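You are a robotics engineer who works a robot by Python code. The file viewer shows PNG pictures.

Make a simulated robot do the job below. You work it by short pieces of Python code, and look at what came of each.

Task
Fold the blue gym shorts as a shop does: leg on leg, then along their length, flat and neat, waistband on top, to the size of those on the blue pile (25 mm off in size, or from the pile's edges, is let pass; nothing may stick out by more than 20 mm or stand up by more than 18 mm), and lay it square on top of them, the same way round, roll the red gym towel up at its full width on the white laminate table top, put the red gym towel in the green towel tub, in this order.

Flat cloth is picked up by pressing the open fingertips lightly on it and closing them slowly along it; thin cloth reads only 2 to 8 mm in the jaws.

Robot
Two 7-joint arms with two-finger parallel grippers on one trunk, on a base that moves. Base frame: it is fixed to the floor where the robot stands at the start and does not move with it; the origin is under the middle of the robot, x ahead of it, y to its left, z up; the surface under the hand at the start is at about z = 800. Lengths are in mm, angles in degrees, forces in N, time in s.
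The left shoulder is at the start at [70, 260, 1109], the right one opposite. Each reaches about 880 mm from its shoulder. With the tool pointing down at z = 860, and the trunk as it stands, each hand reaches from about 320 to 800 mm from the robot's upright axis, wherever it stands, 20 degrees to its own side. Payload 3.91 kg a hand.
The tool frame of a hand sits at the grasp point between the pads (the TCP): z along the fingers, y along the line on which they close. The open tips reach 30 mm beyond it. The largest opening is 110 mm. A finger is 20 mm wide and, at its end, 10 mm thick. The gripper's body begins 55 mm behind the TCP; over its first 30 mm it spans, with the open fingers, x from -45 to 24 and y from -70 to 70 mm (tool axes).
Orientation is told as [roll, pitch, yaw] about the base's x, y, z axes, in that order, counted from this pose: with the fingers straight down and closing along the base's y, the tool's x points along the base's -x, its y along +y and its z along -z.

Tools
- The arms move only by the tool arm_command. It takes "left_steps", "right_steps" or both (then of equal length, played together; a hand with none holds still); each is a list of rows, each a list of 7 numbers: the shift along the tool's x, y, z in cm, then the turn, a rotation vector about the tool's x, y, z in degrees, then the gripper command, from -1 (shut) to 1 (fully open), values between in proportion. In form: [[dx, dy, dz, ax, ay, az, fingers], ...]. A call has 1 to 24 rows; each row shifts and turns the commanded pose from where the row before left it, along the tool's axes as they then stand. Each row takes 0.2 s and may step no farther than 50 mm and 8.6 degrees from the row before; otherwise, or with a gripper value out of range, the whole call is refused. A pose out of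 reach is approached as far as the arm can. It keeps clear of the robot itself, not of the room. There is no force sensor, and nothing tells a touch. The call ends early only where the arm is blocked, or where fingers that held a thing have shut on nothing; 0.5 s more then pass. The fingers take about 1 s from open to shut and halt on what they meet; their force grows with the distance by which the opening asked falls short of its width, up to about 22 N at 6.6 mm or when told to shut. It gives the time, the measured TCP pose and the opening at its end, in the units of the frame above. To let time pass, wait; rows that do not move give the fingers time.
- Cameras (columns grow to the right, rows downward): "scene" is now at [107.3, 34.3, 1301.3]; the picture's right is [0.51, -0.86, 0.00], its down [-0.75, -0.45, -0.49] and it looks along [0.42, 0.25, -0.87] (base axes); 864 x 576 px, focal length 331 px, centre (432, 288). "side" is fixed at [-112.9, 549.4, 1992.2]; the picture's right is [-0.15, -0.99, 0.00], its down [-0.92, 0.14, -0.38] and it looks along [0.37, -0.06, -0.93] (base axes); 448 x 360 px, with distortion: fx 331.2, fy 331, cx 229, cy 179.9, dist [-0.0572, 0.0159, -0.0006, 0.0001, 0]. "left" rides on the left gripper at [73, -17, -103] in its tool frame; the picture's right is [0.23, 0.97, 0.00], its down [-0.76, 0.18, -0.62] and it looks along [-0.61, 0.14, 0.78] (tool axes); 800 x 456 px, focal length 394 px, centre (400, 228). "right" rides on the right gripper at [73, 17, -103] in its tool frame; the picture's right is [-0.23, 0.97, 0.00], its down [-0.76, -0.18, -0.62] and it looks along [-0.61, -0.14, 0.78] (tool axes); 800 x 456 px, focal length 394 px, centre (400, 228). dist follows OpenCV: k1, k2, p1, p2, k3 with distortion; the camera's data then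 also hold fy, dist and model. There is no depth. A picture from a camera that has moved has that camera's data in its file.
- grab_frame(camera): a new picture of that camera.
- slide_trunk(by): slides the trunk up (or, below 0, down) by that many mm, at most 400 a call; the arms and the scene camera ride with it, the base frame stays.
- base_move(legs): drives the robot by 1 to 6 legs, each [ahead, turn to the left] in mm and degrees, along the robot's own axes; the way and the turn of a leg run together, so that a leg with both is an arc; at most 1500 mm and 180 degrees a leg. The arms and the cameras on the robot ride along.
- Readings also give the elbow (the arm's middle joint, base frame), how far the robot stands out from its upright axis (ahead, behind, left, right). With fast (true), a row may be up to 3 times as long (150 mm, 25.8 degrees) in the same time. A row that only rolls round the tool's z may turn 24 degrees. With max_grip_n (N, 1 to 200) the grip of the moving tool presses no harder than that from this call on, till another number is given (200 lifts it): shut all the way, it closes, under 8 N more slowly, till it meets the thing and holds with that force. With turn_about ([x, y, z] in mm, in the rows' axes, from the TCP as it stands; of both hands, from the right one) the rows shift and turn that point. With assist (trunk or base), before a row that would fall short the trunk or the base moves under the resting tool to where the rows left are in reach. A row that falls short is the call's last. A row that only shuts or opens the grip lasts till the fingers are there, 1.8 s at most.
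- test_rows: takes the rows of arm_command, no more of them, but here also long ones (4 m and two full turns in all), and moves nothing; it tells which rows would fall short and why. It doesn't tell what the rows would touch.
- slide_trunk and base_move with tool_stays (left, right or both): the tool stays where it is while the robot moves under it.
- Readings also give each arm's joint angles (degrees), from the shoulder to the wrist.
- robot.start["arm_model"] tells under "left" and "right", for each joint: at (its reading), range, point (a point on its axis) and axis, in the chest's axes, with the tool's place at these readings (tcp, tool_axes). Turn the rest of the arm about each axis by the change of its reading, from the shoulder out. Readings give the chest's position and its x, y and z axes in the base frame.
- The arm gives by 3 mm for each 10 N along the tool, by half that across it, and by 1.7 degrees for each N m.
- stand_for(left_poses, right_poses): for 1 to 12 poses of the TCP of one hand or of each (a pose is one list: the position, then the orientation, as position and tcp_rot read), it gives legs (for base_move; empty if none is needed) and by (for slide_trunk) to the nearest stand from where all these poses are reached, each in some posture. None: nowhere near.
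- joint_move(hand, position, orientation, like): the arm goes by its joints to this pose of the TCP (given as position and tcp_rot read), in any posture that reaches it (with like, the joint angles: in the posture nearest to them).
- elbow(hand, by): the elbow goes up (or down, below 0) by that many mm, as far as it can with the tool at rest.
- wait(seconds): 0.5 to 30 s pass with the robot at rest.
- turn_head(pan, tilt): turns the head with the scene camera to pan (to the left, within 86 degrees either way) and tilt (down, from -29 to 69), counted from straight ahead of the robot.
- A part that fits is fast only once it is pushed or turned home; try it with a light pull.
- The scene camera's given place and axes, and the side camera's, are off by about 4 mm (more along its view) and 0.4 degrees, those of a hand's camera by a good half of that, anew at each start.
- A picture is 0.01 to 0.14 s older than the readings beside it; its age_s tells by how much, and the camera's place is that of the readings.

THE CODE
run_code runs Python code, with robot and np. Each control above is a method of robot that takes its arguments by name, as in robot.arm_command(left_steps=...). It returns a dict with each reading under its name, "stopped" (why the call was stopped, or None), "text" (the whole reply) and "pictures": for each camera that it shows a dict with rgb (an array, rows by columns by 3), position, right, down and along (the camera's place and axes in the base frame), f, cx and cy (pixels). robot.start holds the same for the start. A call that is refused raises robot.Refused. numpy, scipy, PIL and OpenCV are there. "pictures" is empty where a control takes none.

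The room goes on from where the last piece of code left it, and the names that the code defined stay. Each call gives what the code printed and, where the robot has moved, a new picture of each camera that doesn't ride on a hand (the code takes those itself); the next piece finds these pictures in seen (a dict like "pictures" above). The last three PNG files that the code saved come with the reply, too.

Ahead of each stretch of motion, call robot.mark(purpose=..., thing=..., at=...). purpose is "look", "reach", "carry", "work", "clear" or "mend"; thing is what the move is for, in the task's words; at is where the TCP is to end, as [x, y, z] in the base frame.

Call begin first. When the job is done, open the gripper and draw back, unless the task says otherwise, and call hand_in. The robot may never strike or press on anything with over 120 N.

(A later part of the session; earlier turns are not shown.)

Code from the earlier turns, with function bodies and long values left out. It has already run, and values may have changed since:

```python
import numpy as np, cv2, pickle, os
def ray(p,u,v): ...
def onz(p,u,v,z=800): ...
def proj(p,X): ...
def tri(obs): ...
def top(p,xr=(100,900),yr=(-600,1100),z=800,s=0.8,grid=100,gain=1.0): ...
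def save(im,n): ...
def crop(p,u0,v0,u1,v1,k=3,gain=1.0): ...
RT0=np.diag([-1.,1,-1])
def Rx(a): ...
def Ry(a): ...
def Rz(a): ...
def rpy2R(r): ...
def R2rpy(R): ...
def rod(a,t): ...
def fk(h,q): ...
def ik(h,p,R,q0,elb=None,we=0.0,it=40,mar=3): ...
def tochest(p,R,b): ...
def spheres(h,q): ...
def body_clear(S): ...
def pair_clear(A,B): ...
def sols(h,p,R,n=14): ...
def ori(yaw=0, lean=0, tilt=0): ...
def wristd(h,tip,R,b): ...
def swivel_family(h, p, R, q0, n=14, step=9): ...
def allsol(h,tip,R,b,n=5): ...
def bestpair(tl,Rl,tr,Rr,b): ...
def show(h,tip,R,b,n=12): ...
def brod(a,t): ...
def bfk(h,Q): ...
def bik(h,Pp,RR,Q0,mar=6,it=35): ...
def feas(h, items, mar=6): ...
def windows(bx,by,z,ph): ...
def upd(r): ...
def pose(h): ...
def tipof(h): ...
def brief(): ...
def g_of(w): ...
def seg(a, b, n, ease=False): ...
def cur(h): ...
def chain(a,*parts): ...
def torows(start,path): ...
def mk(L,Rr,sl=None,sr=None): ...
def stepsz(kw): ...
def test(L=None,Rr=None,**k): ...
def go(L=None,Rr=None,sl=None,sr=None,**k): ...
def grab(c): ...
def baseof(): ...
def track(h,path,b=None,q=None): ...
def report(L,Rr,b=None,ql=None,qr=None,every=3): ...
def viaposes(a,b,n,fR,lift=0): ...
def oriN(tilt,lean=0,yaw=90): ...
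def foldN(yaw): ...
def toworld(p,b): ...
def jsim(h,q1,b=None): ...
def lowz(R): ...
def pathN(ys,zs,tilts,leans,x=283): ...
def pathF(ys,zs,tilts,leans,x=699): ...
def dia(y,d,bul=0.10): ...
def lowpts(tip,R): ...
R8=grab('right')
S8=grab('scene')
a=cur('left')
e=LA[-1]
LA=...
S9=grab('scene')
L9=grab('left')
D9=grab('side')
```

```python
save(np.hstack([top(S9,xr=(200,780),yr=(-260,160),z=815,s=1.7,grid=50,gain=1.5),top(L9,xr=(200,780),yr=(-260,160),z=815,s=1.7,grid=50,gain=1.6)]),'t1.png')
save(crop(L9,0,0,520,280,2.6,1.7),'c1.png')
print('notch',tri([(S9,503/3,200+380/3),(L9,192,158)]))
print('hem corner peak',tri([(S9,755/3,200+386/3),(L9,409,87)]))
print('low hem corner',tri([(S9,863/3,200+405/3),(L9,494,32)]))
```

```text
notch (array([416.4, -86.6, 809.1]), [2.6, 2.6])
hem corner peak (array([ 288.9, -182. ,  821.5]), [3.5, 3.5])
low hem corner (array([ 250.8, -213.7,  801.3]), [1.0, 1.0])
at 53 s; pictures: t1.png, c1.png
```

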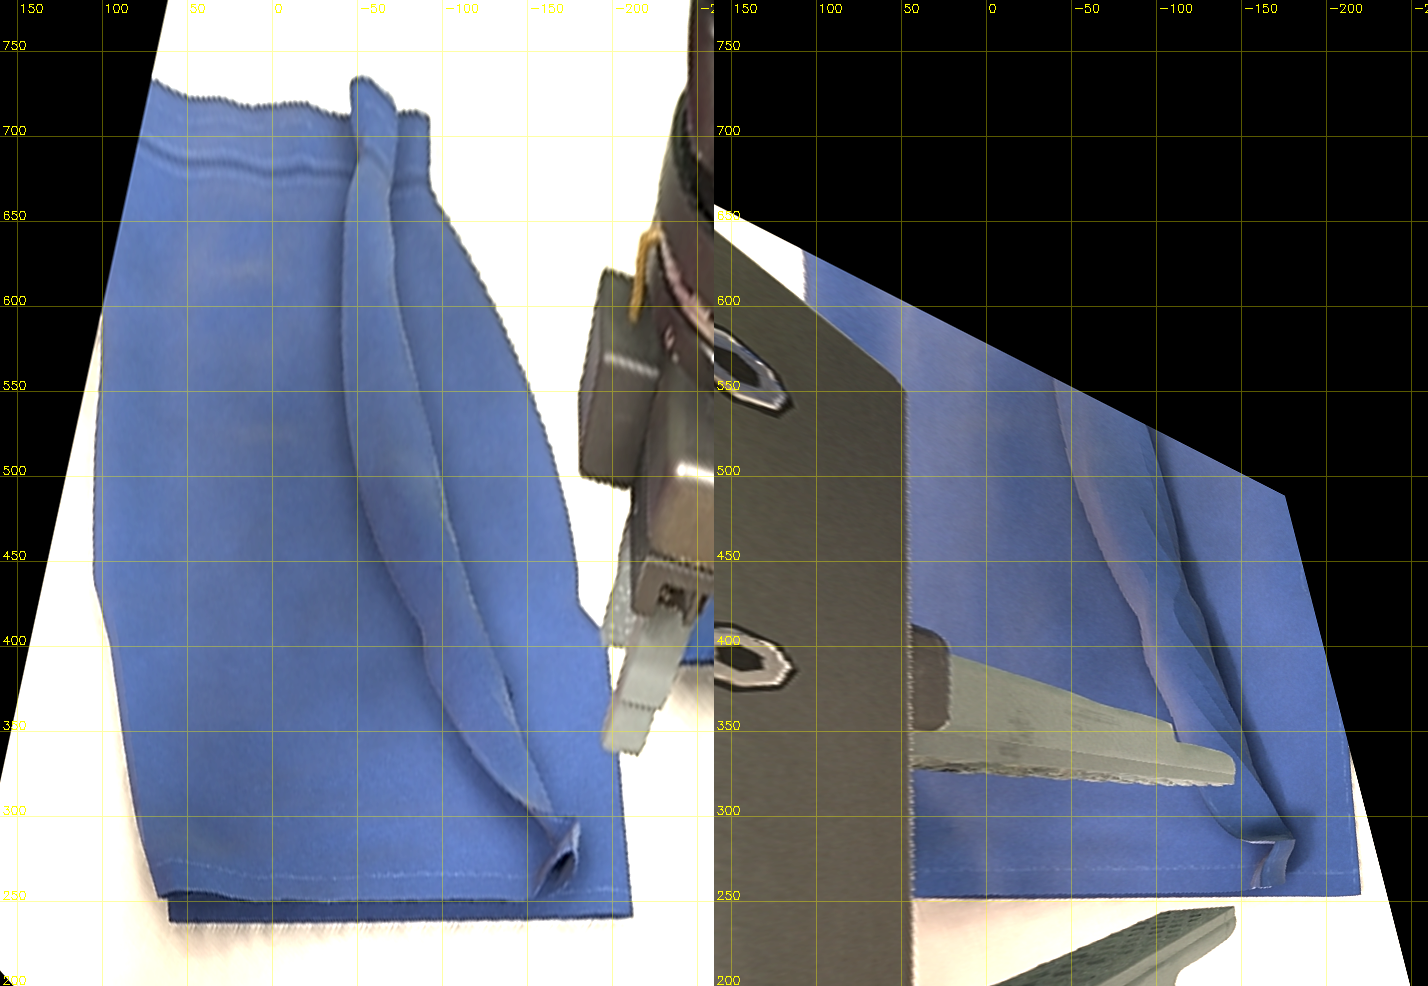

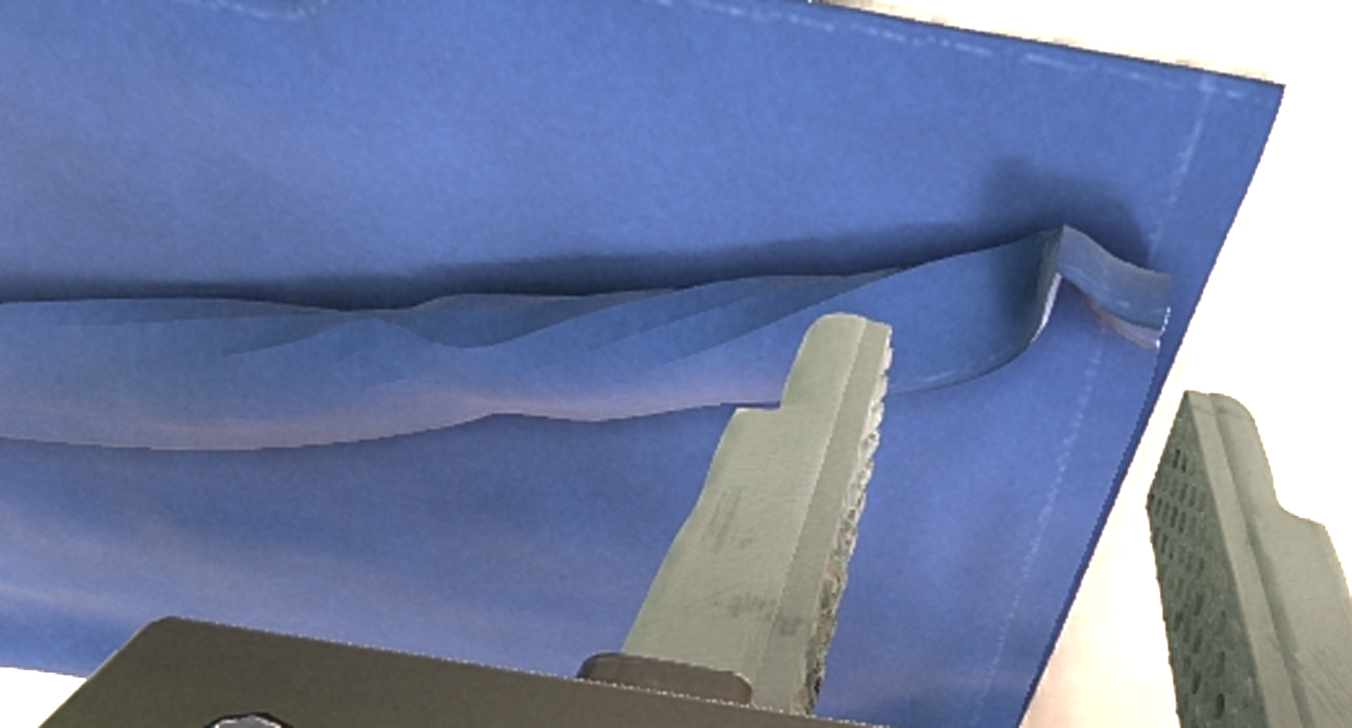

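```python
a=cur('left');RS=Rz(106)@RT0
LA=chain(a,(((400,-90,880),Rz(102)@Rx(0)@RT0,100),5),(((470,-28,845),RS,104),4),(((478,-28,810),RS,104),3))
LB=chain(LA[-1],(((480,-36,809),RS,104),1),(((521,-178,809),RS,104),14),(((523,-184,825),RS,104),2),(((515,-184,885),RS,104),3))
test(LA);report(LA+LB,None,every=5)
robot.mark(purpose="mend",thing="blue gym shorts",at=[478,-28,840])
r=go(LA)
L9=grab('left');S9=grab('scene')
save(crop(L9,0,0,800,400,1.5,1.6),'c1.png');save(crop(S9,0,200,320,500,3,1.6),'c2.png')
test(LB)
```

```text
left_steps 12 max mm 32.3 max deg 3.7
every row is in reach
0 [122, 9, -127, 104, -64, 29, -64] 0 [133, 49, -128, 108, -79, 24, 40]  pair 389 body 58 131
5 [118, 35, -127, 102, -66, 18, -76] 0 [133, 49, -128, 108, -79, 24, 40]  pair 521 body 109 131
10 [110, 39, -127, 89, -67, 16, -89] 0 [133, 49, -128, 108, -79, 24, 40]  pair 527 body 118 131
15 [107, 33, -126, 82, -66, 17, -89] 0 [133, 49, -128, 108, -79, 24, 40]  pair 519 body 109 131
20 [104, 25, -126, 71, -65, 22, -90] 0 [133, 49, -128, 108, -79, 24, 40]  pair 507 body 95 131
25 [102, 15, -128, 56, -66, 28, -93] 0 [133, 49, -128, 108, -79, 24, 40]  pair 492 body 79 131
30 [107, 12, -131, 54, -68, 35, -94] 0 [133, 49, -128, 108, -79, 24, 40]  pair 486 body 71 131
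31 [110, 11, -132, 55, -69, 37, -93] 0 [133, 49, -128, 108, -79, 24, 40]  pair 486 body 70 131
left tip - aim [-0.5  1.1  1.2]
t 56.4 stopped None base [-196.1, -102.2, -27.0] chest z 1108.2
  left tip [477.5 -26.9 811.2] rot [0.0, -0.5, 105.9] w 104.2 q [109.0, 38.7, -127.2, 88.6, -65.7, 15.3, -88.8]
  right tip [  53.9 -673.9  955.4] rot [0.1, -0.3, 75.5] w 43.2 q [132.6, 49.0, -127.6, 107.8, -78.7, 24.4, 39.8]
left_steps 20 max mm 20.2 max deg 0.5
every row is in reach
at 56 s; pictures: scene, side, c1.png, c2.png
```

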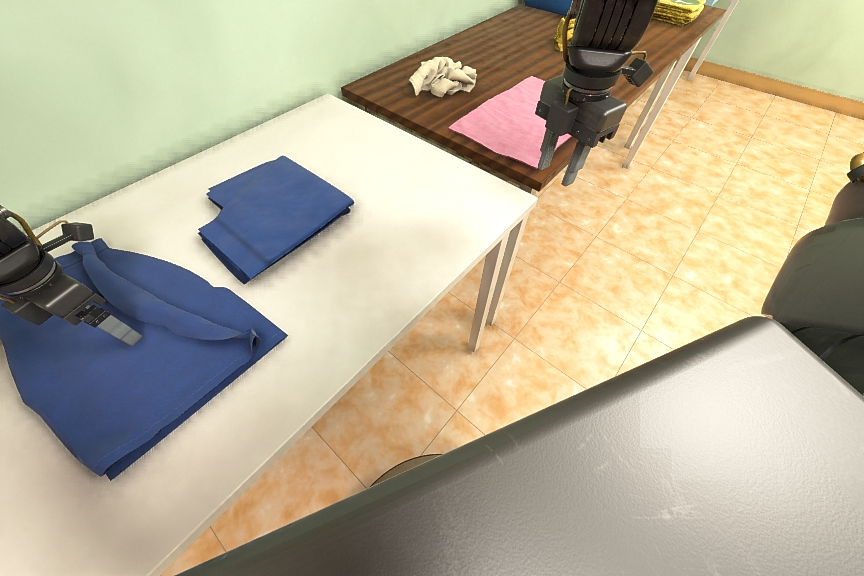

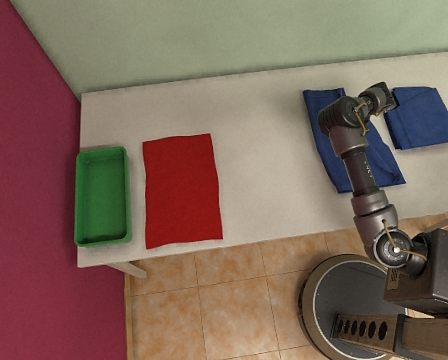

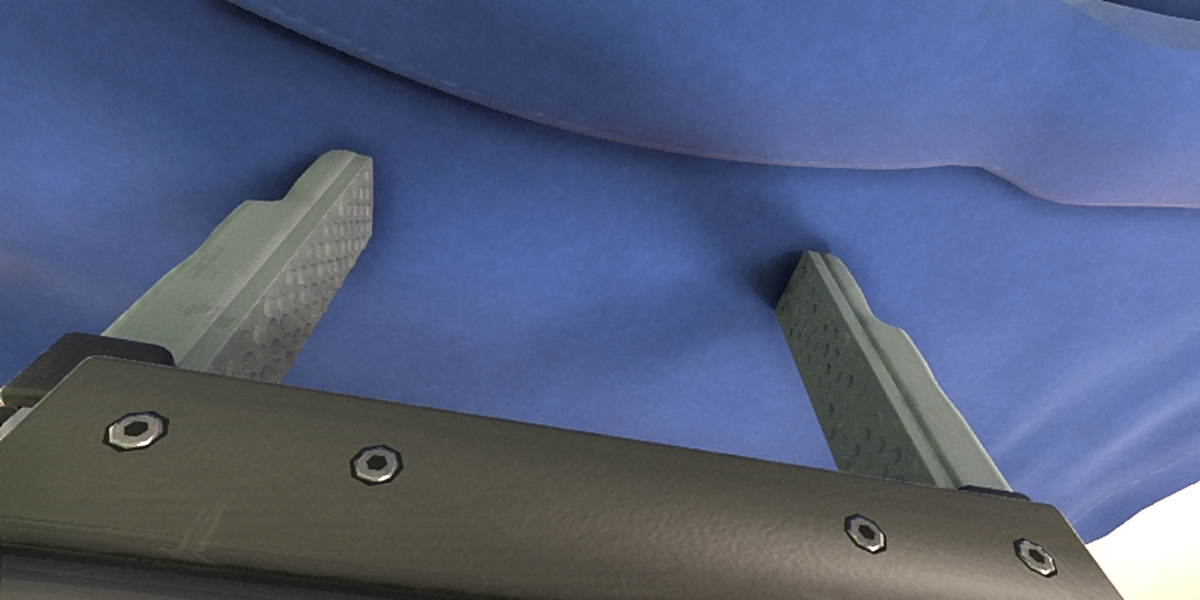

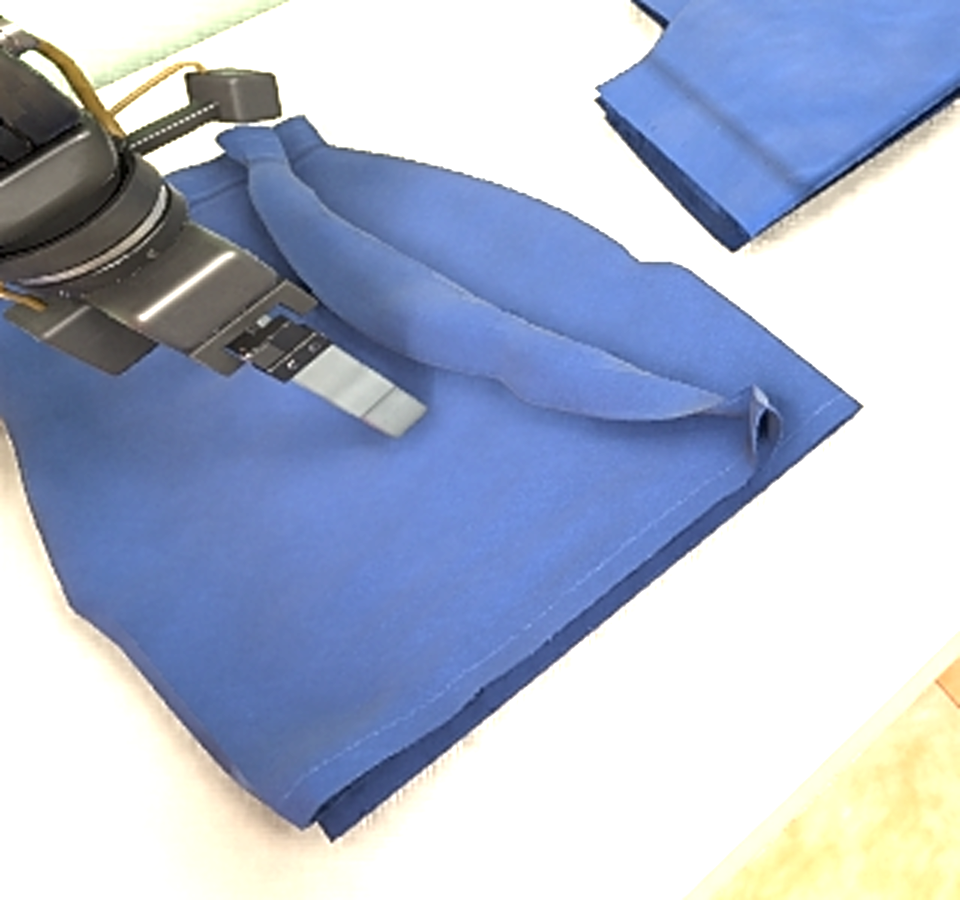

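```python
a=cur('left')
LB=chain(a,(((504,-120,811),RS,104),10))
robot.mark(purpose="mend",thing="blue gym shorts",at=[521,-178,841])
r=go(LB)
L9=grab('left');S9=grab('scene')
save(crop(L9,0,0,800,400,1.5,1.6),'c1.png');save(crop(S9,0,200,320,500,3,1.6),'c2.png')
```

```text
left tip - aim [ 0.1  0.3 -0.1]
t 58.9 stopped None base [-196.1, -102.2, -27.0] chest z 1108.2
  left tip [ 504.1 -119.7  810.9] rot [-0.2, -0.1, 105.9] w 104.2 q [104.5, 24.2, -125.8, 71.0, -65.8, 21.8, -89.9]
  right tip [  53.9 -673.9  955.3] rot [0.1, -0.3, 75.5] w 43.2 q [132.6, 49.0, -127.6, 107.8, -78.7, 24.4, 39.8]
at 59 s; pictures: scene, side, c1.png, c2.png
```

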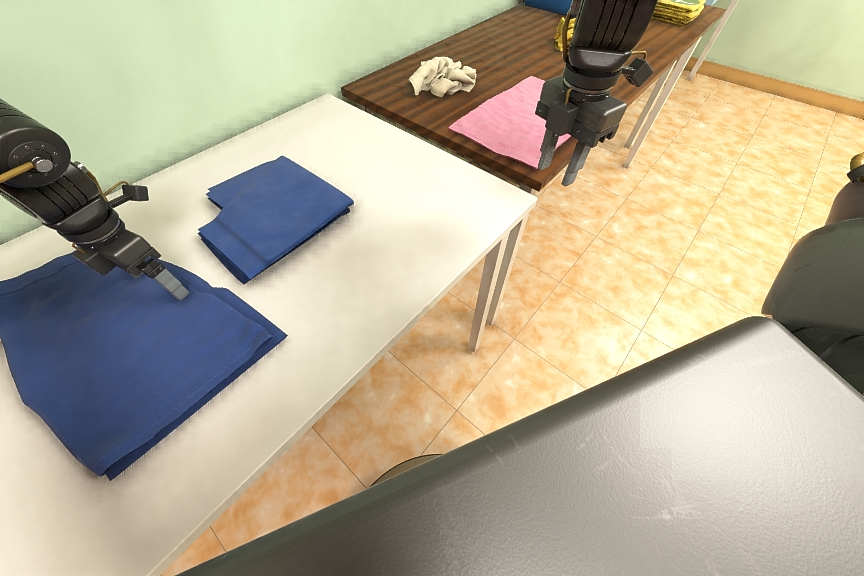

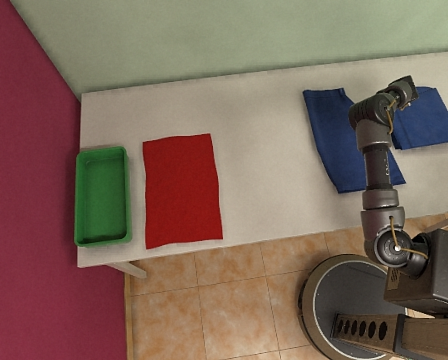

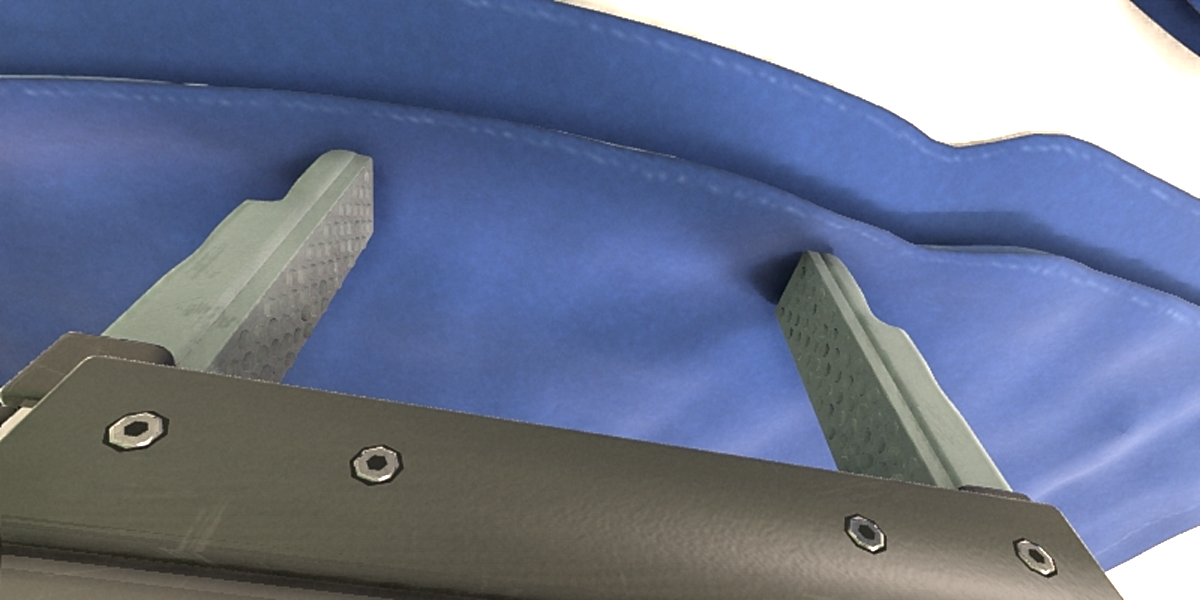

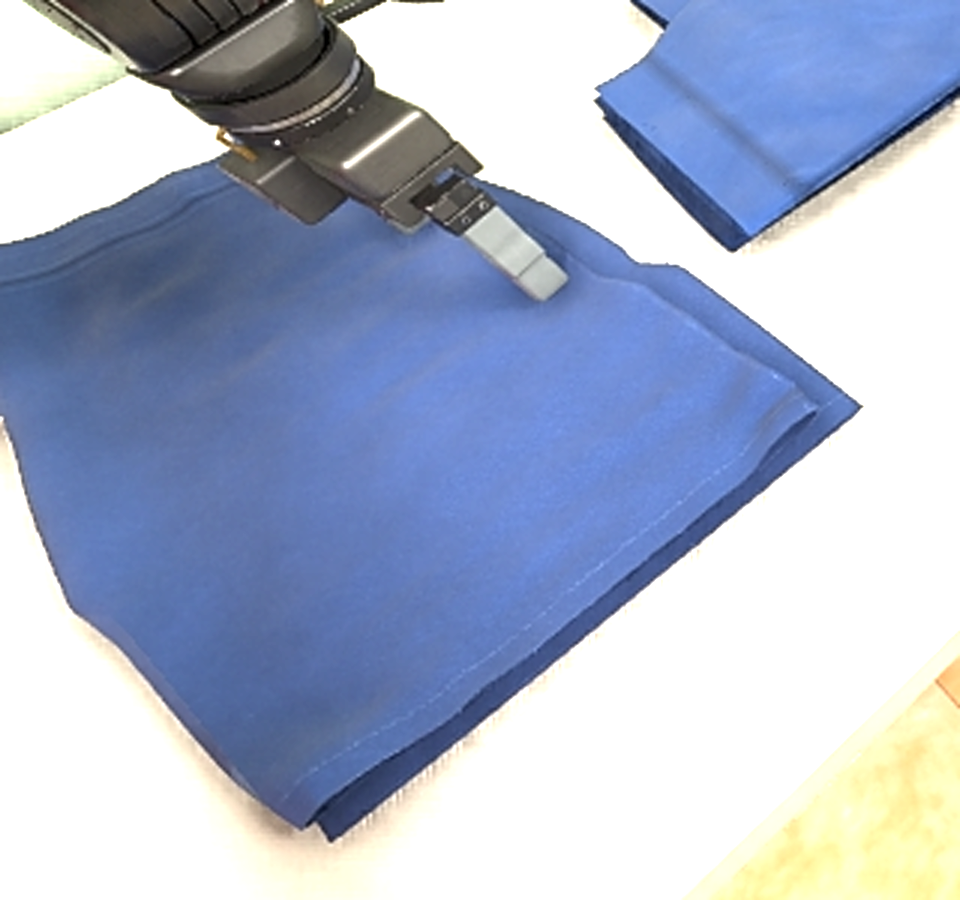

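```python
a=cur('left')
LB=chain(a,(((518,-170,810),RS,104),5),(((520,-178,825),RS,104),2),(((470,-130,940),Rz(95)@RT0,60),6))
r=go(LB)
L9=grab('left');S9=grab('scene');D9=grab('side')
save(crop(L9,0,0,800,400,1.5,1.6),'c1.png');save(crop(S9,0,200,320,500,3,1.6),'c2.png');save(crop(D9,280,60,448,240,5,1.4),'c3.png')
```

```text
left tip - aim [-0.1  0.7  1. ]
t 62.0 stopped None base [-196.1, -102.2, -27.0] chest z 1108.2
  left tip [ 469.9 -129.3  941. ] rot [-0.1, 0.2, 95.4] w 59.5 q [118.9, 24.3, -123.3, 79.1, -74.8, 29.4, -96.6]
  right tip [  53.7 -673.8  955.4] rot [0.1, -0.3, 75.5] w 43.2 q [132.6, 49.0, -127.6, 107.8, -78.7, 24.4, 39.8]
at 62 s; pictures: scene, side, c1.png, c2.png, c3.png
```

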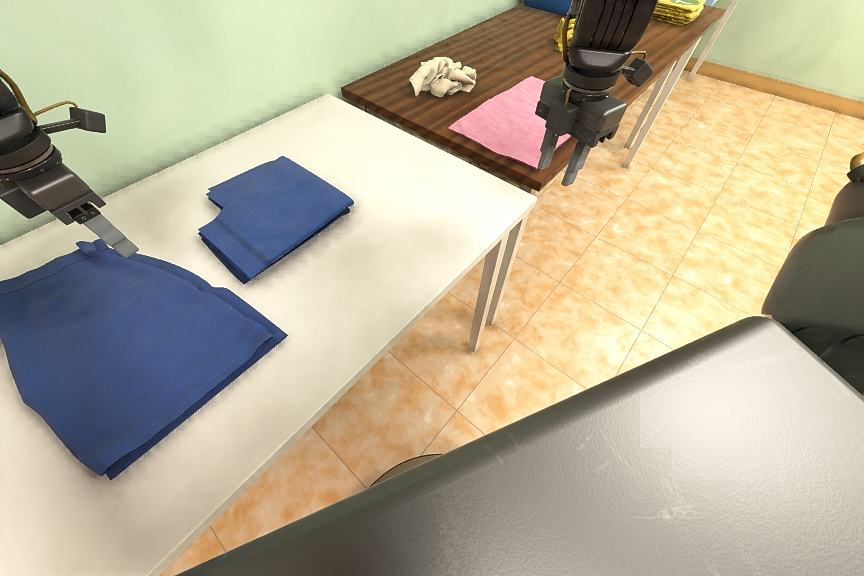

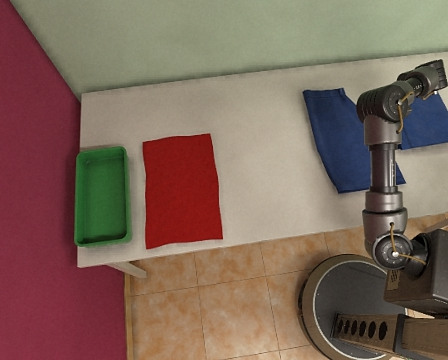

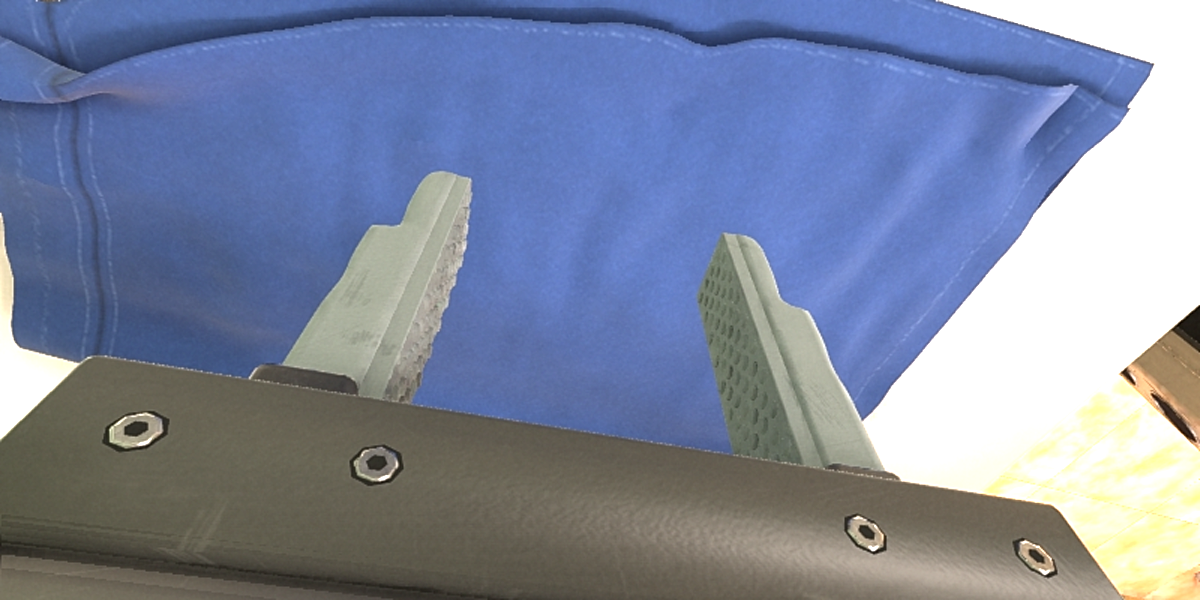

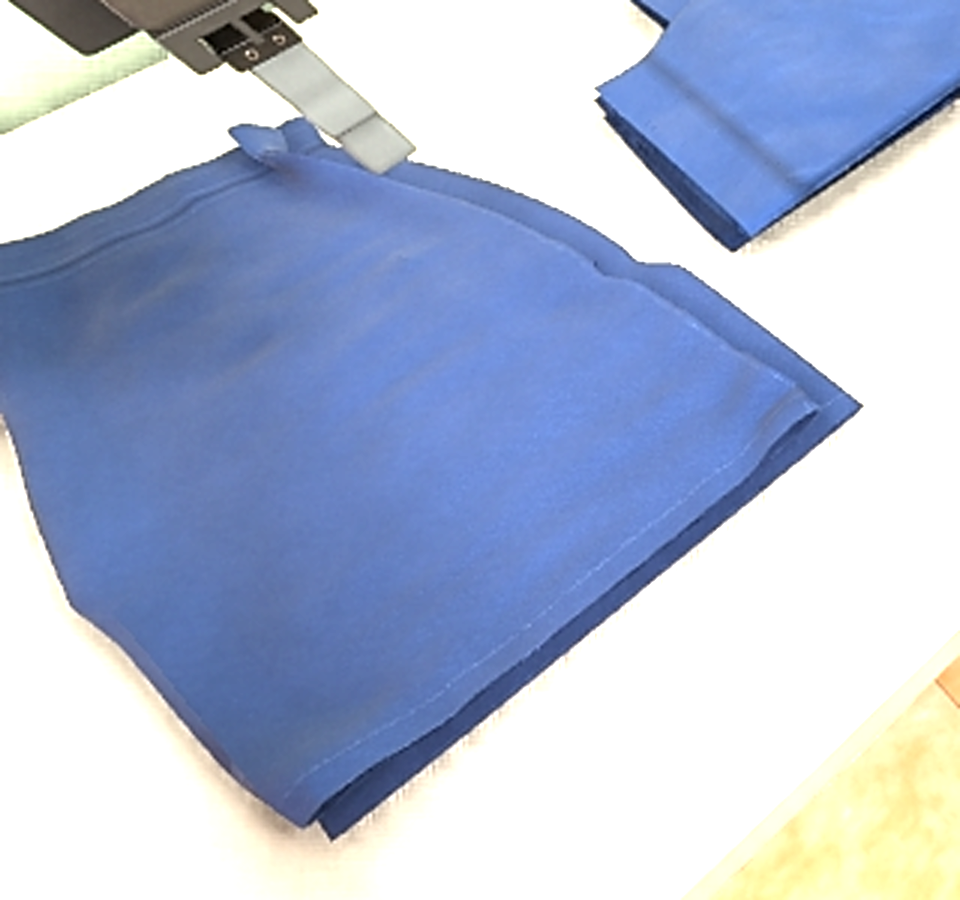

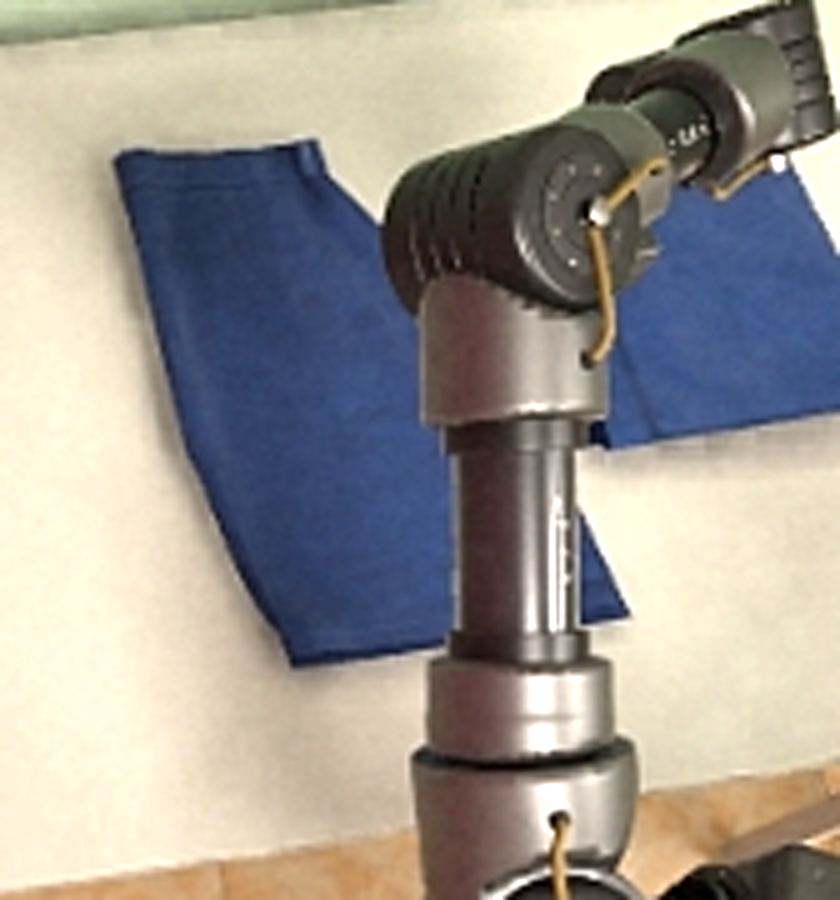

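```python
save(np.hstack([top(S9,xr=(200,780),yr=(-260,160),z=808,s=1.7,grid=50,gain=1.5),top(L9,xr=(200,780),yr=(-260,160),z=808,s=1.7,grid=50,gain=1.3)]),'t1.png')
print('top notch',tri([(S9,598/3,200+272/3),(L9,708/1.5,46/1.5)]))
print('top hem corner',tri([(S9,818/3,200+408/3),(L9,1131/1.5,109/1.5)]))
print('low hem corner',tri([(S9,863/3,200+405/3),(L9,1154/1.5,65/1.5)]))
print('pleat',tri([(S9,793/3,200+382/3),(L9,1078/1.5,85/1.5)]))
print('wb fold corner',tri([(L9,14/1.5,343/1.5),(D9,280+120/5,60+150/5),(R8,169,234),(S8,431,188)]))
save(crop(S9,50,225,130,275,12,1.7),'c1.png')
save(crop(R8,150,10,400,260,4,1.7),'c2.png')
```

```text
top notch (array([ 436.1, -161.1,  816.1]), [1.3, 1.3])
top hem corner (array([ 257.2, -195.8,  817.3]), [1.2, 1.2])
low hem corner (array([ 250.2, -213.4,  803. ]), [0.6, 0.6])
pleat (array([ 283.8, -196.1,  814.5]), [1.3, 1.3])
wb fold corner (array([730. ,  92.8, 820.3]), [3.6, 4.0, 3.0, 2.8])
at 62 s; pictures: t1.png, c1.png, c2.png
```

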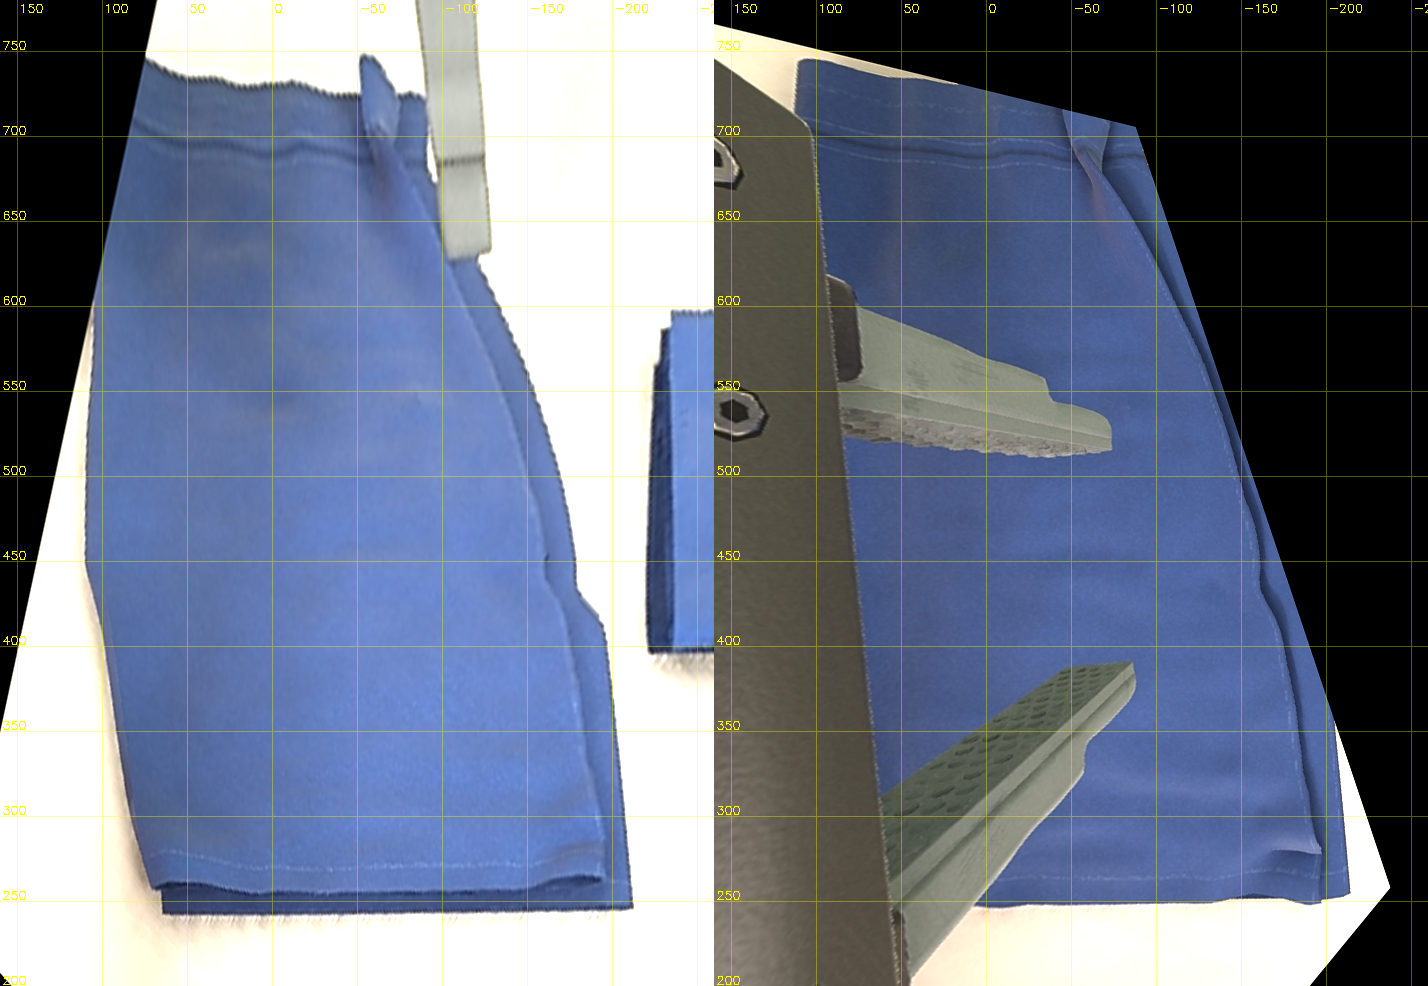

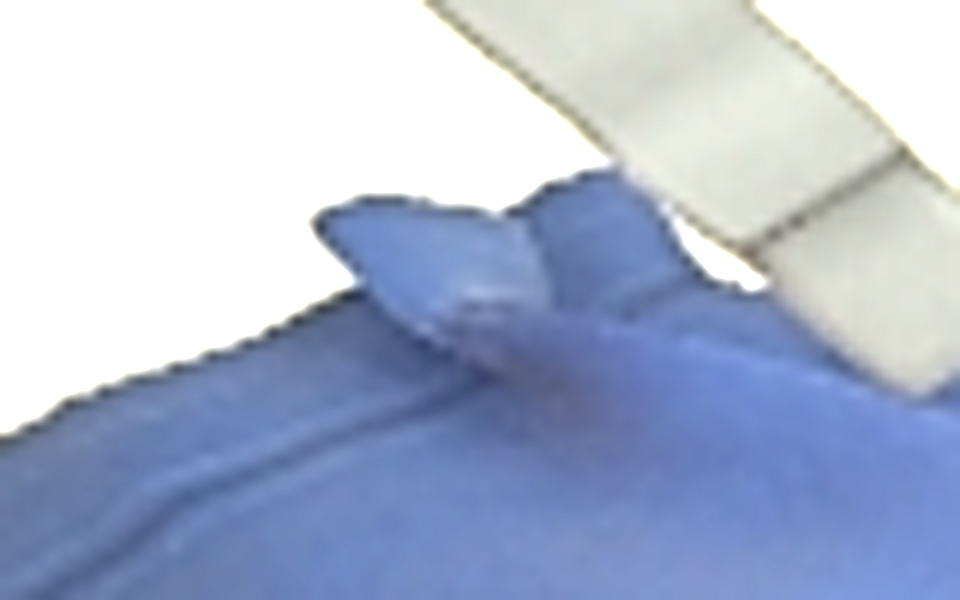

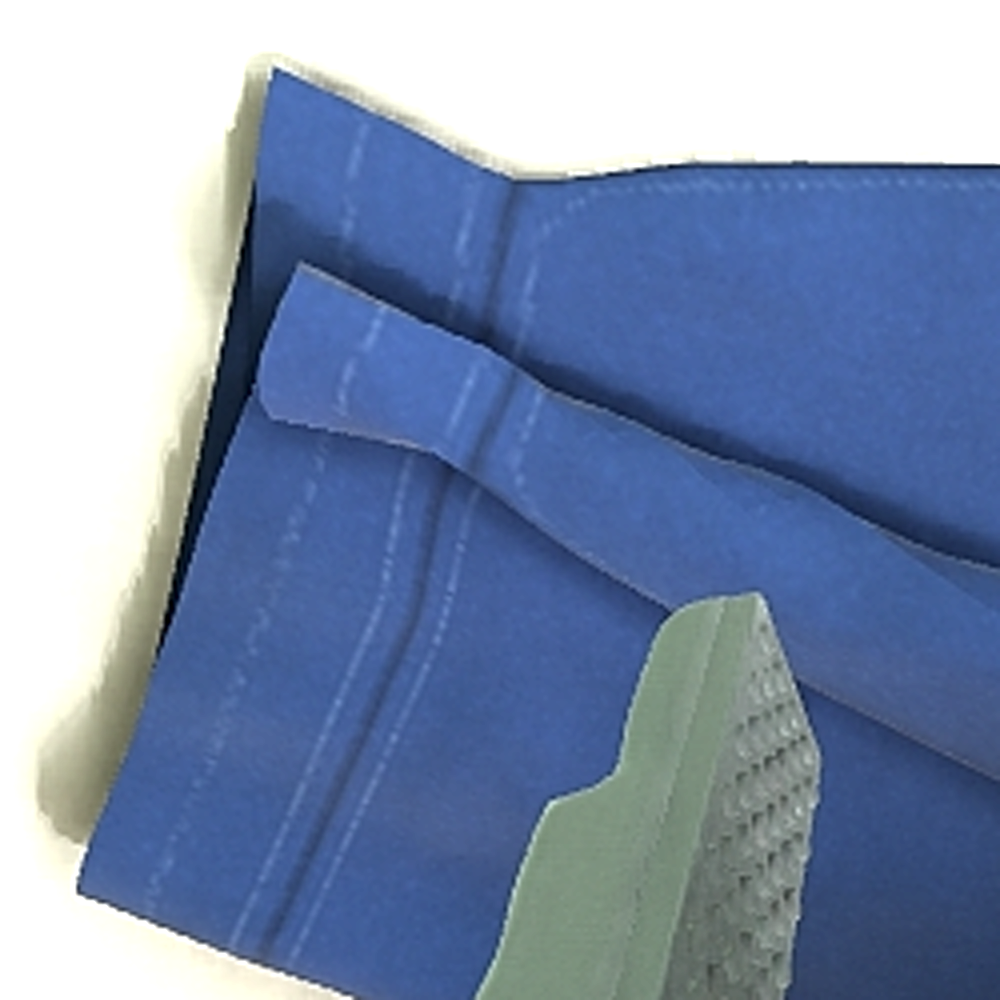

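```python
a=cur('left');RW=ori(180,25,-3)
LA=seg(a,((700,-12,850),RW,12),14,True)
test(LA);report(LA,None,every=5)
robot.mark(purpose="mend",thing="blue gym shorts",at=[696,-11,836])
r=go(LA)
L10=grab('left')
save(crop(L10,0,0,800,400,1.5,1.6),'c1.png')
```

```text
left_steps 14 max mm 23.5 max deg 7.8
every row is in reach
0 [121, 24, -130, 80, -68, 32, -92] 0 [133, 49, -128, 108, -79, 24, 40]  pair 505 body 88 131
5 [114, 32, -125, 72, -65, 19, -73] 0 [133, 49, -128, 108, -79, 24, 40]  pair 517 body 105 131
10 [103, 35, -118, 55, -61, 8, -53] 0 [133, 49, -128, 108, -79, 24, 40]  pair 521 body 111 131
13 [98, 32, -115, 42, -59, 6, -47] 0 [133, 49, -128, 108, -79, 24, 40]  pair 517 body 107 131
left tip - aim [ 0.4 -1.5 -2.7]
t 65.2 stopped None base [-196.1, -102.2, -27.0] chest z 1108.7
  left tip [700.4 -13.5 847.3] rot [3.3, 24.5, -179.0] w 11.5 q [98.4, 31.3, -118.0, 42.6, -57.9, 8.0, -45.6]
  right tip [  54.2 -674.1  955.1] rot [0.1, -0.3, 75.5] w 43.2 q [132.5, 49.0, -127.6, 107.8, -78.6, 24.4, 39.8]
at 65 s; pictures: scene, side, c1.png
```

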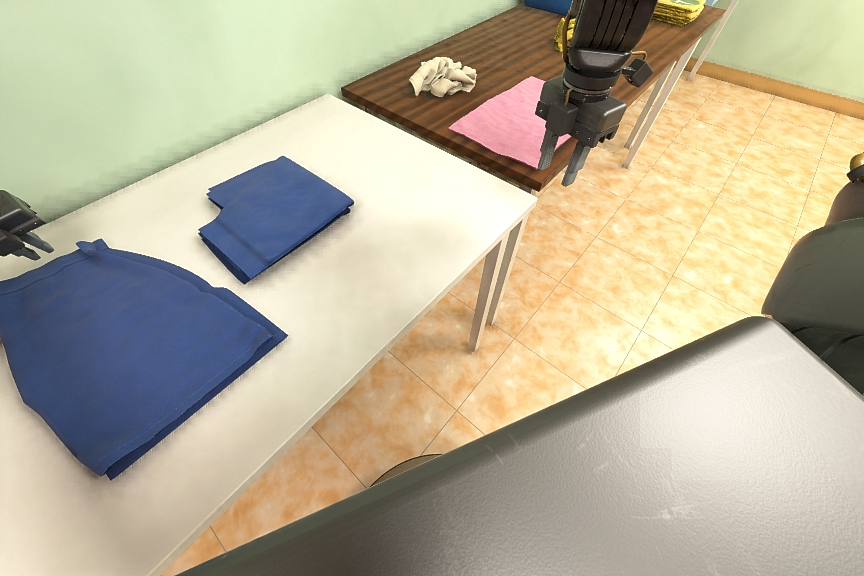

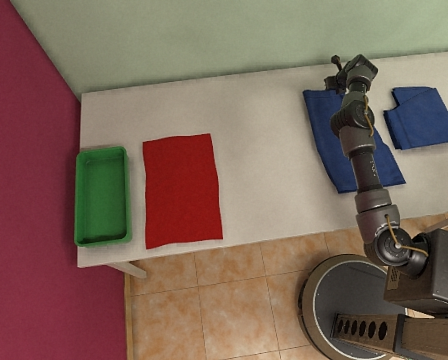

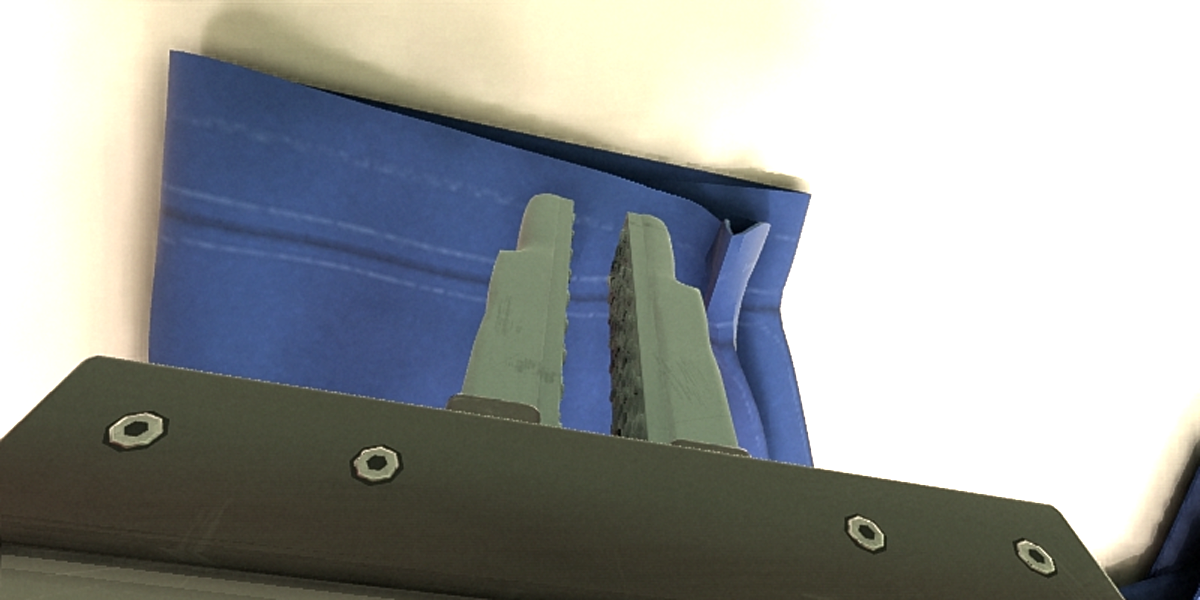

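```python
print('fold corner',tri([(L10,171/1.5,50/1.5),(L9,14/1.5,343/1.5),(R8,169,234)]))
print('low corner',tri([(L10,811/1.5,195/1.5),(R8,150+274/4,10+68/4)]))
print('curl tip',tri([(L10,731/1.5,226/1.5),(S9,50+315/12,225+222/12)]))
a=cur('left')
def anch(w,ya=-2,zlow=804.5,x=709):
    # +y finger's inner face stays at ya, its lowest edge at zlow
    ax=-RW[:,1] if RW[1,1]<0 else RW[:,1]
    f=np.array([x,ya,zlow+lowz(RW)])
    return (f-ax*w/2,RW,w)
LA=chain(a,((anch(12)[0]+[0,0,10],RW,12),3),(anch(12),3),(anch(12),1))
LA+=[anch(w) for w in np.arange(17,93,5.)]
LA+=[anch(92)]*1
print(LA[6][0],LA[-1][0],len(LA))
test(LA)
robot.mark(purpose="mend",thing="blue gym shorts",at=[696,-48,838])
r=go(LA)
L11=grab('left');S11=grab('scene')
save(crop(L11,0,0,800,400,1.5,1.6),'c1.png');save(crop(S11,0,200,320,500,3,1.6),'c2.png')
```

```text
fold corner (array([728.2,  92.7, 822.9]), [5.4, 4.4, 3.4])
low corner (array([727.1, -90. , 799. ]), [1.1, 1.1])
curl tip (array([712.8, -55.5, 826.9]), [1.5, 1.5])
[709.          -7.99177721 809.03440652] [709.         -47.9369586  811.12784477] 24
left_steps 24 max mm 10.0 max deg 0.2
every row is in reach
left tip - aim [0.6 0.2 1.9]
t 70.3 stopped None base [-196.1, -102.2, -27.0] chest z 1108.7
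  left tip [709.6 -47.7 813.1] rot [3.1, 25.5, -178.7] w 91.8 q [92.8, 23.8, -119.2, 31.3, -54.6, 10.6, -45.8]
  right tip [  53.7 -674.1  955.2] rot [0.1, -0.3, 75.5] w 43.2 q [132.5, 49.0, -127.6, 107.8, -78.6, 24.4, 39.8]
at 70 s; pictures: scene, side, c1.png, c2.png
```

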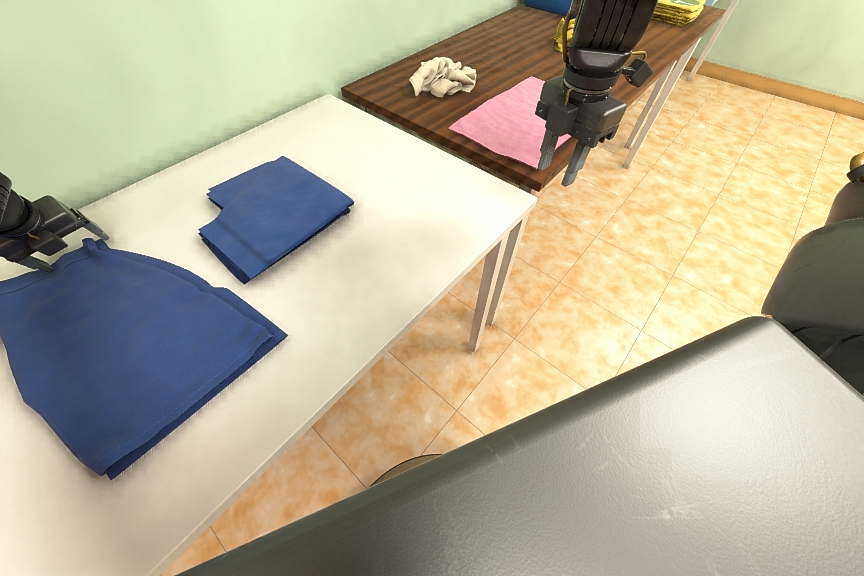

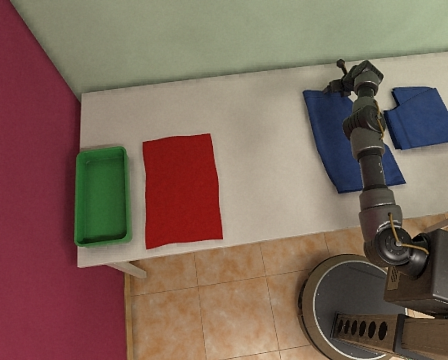

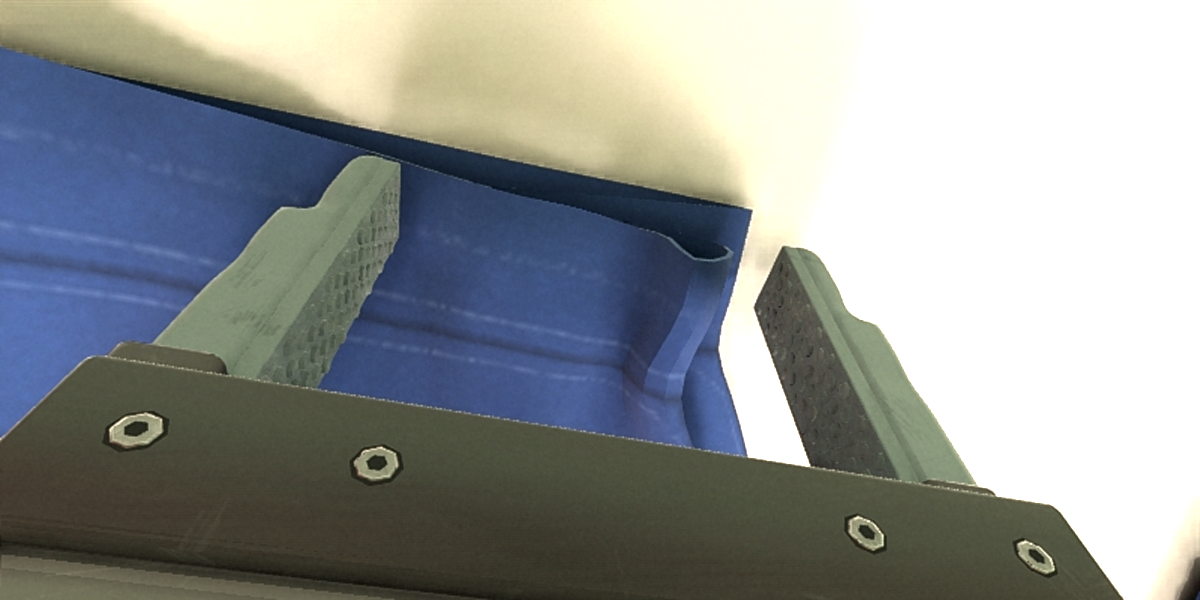

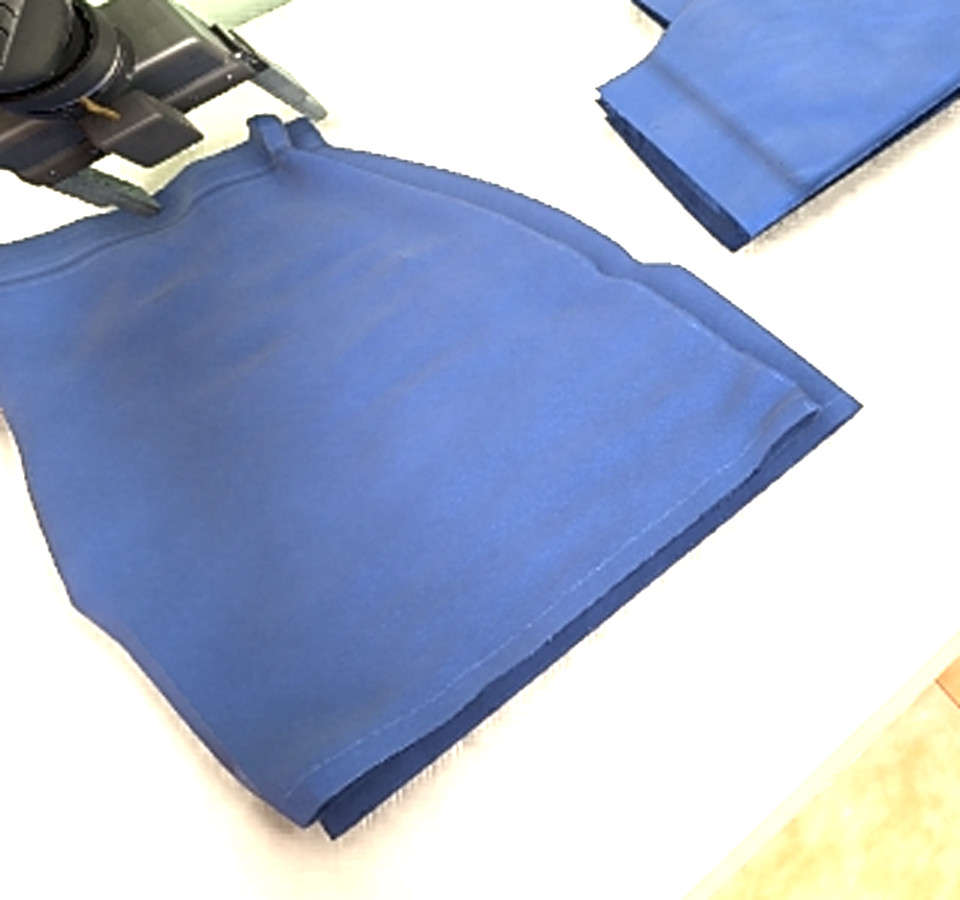

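```python
save(crop(L11,400,110,540,310,6,1.8),'c1.png');save(crop(S11,50,225,130,275,12,1.7),'c2.png')
print(tri([(L11,697/1.5,260/1.5),(S11,250/3,200+121/3)]))
print(tri([(L11,733/1.5,254/1.5),(S11,274/3,200+116/3)]))
print('low corner',tri([(L11,752/1.5,210/1.5),(R8,150+274/4,10+68/4),(S11,304/3,200+118/3),(L10,811/1.5,195/1.5)]))
```

```text
(array([712.1, -68.9, 827.8]), [0.4, 0.4])
(array([715.1, -79.6, 821.8]), [0.4, 0.4])
low corner (array([727.2, -89.5, 802.4]), [0.4, 2.5, 1.7, 1.1])
at 70 s; pictures: c1.png, c2.png
```

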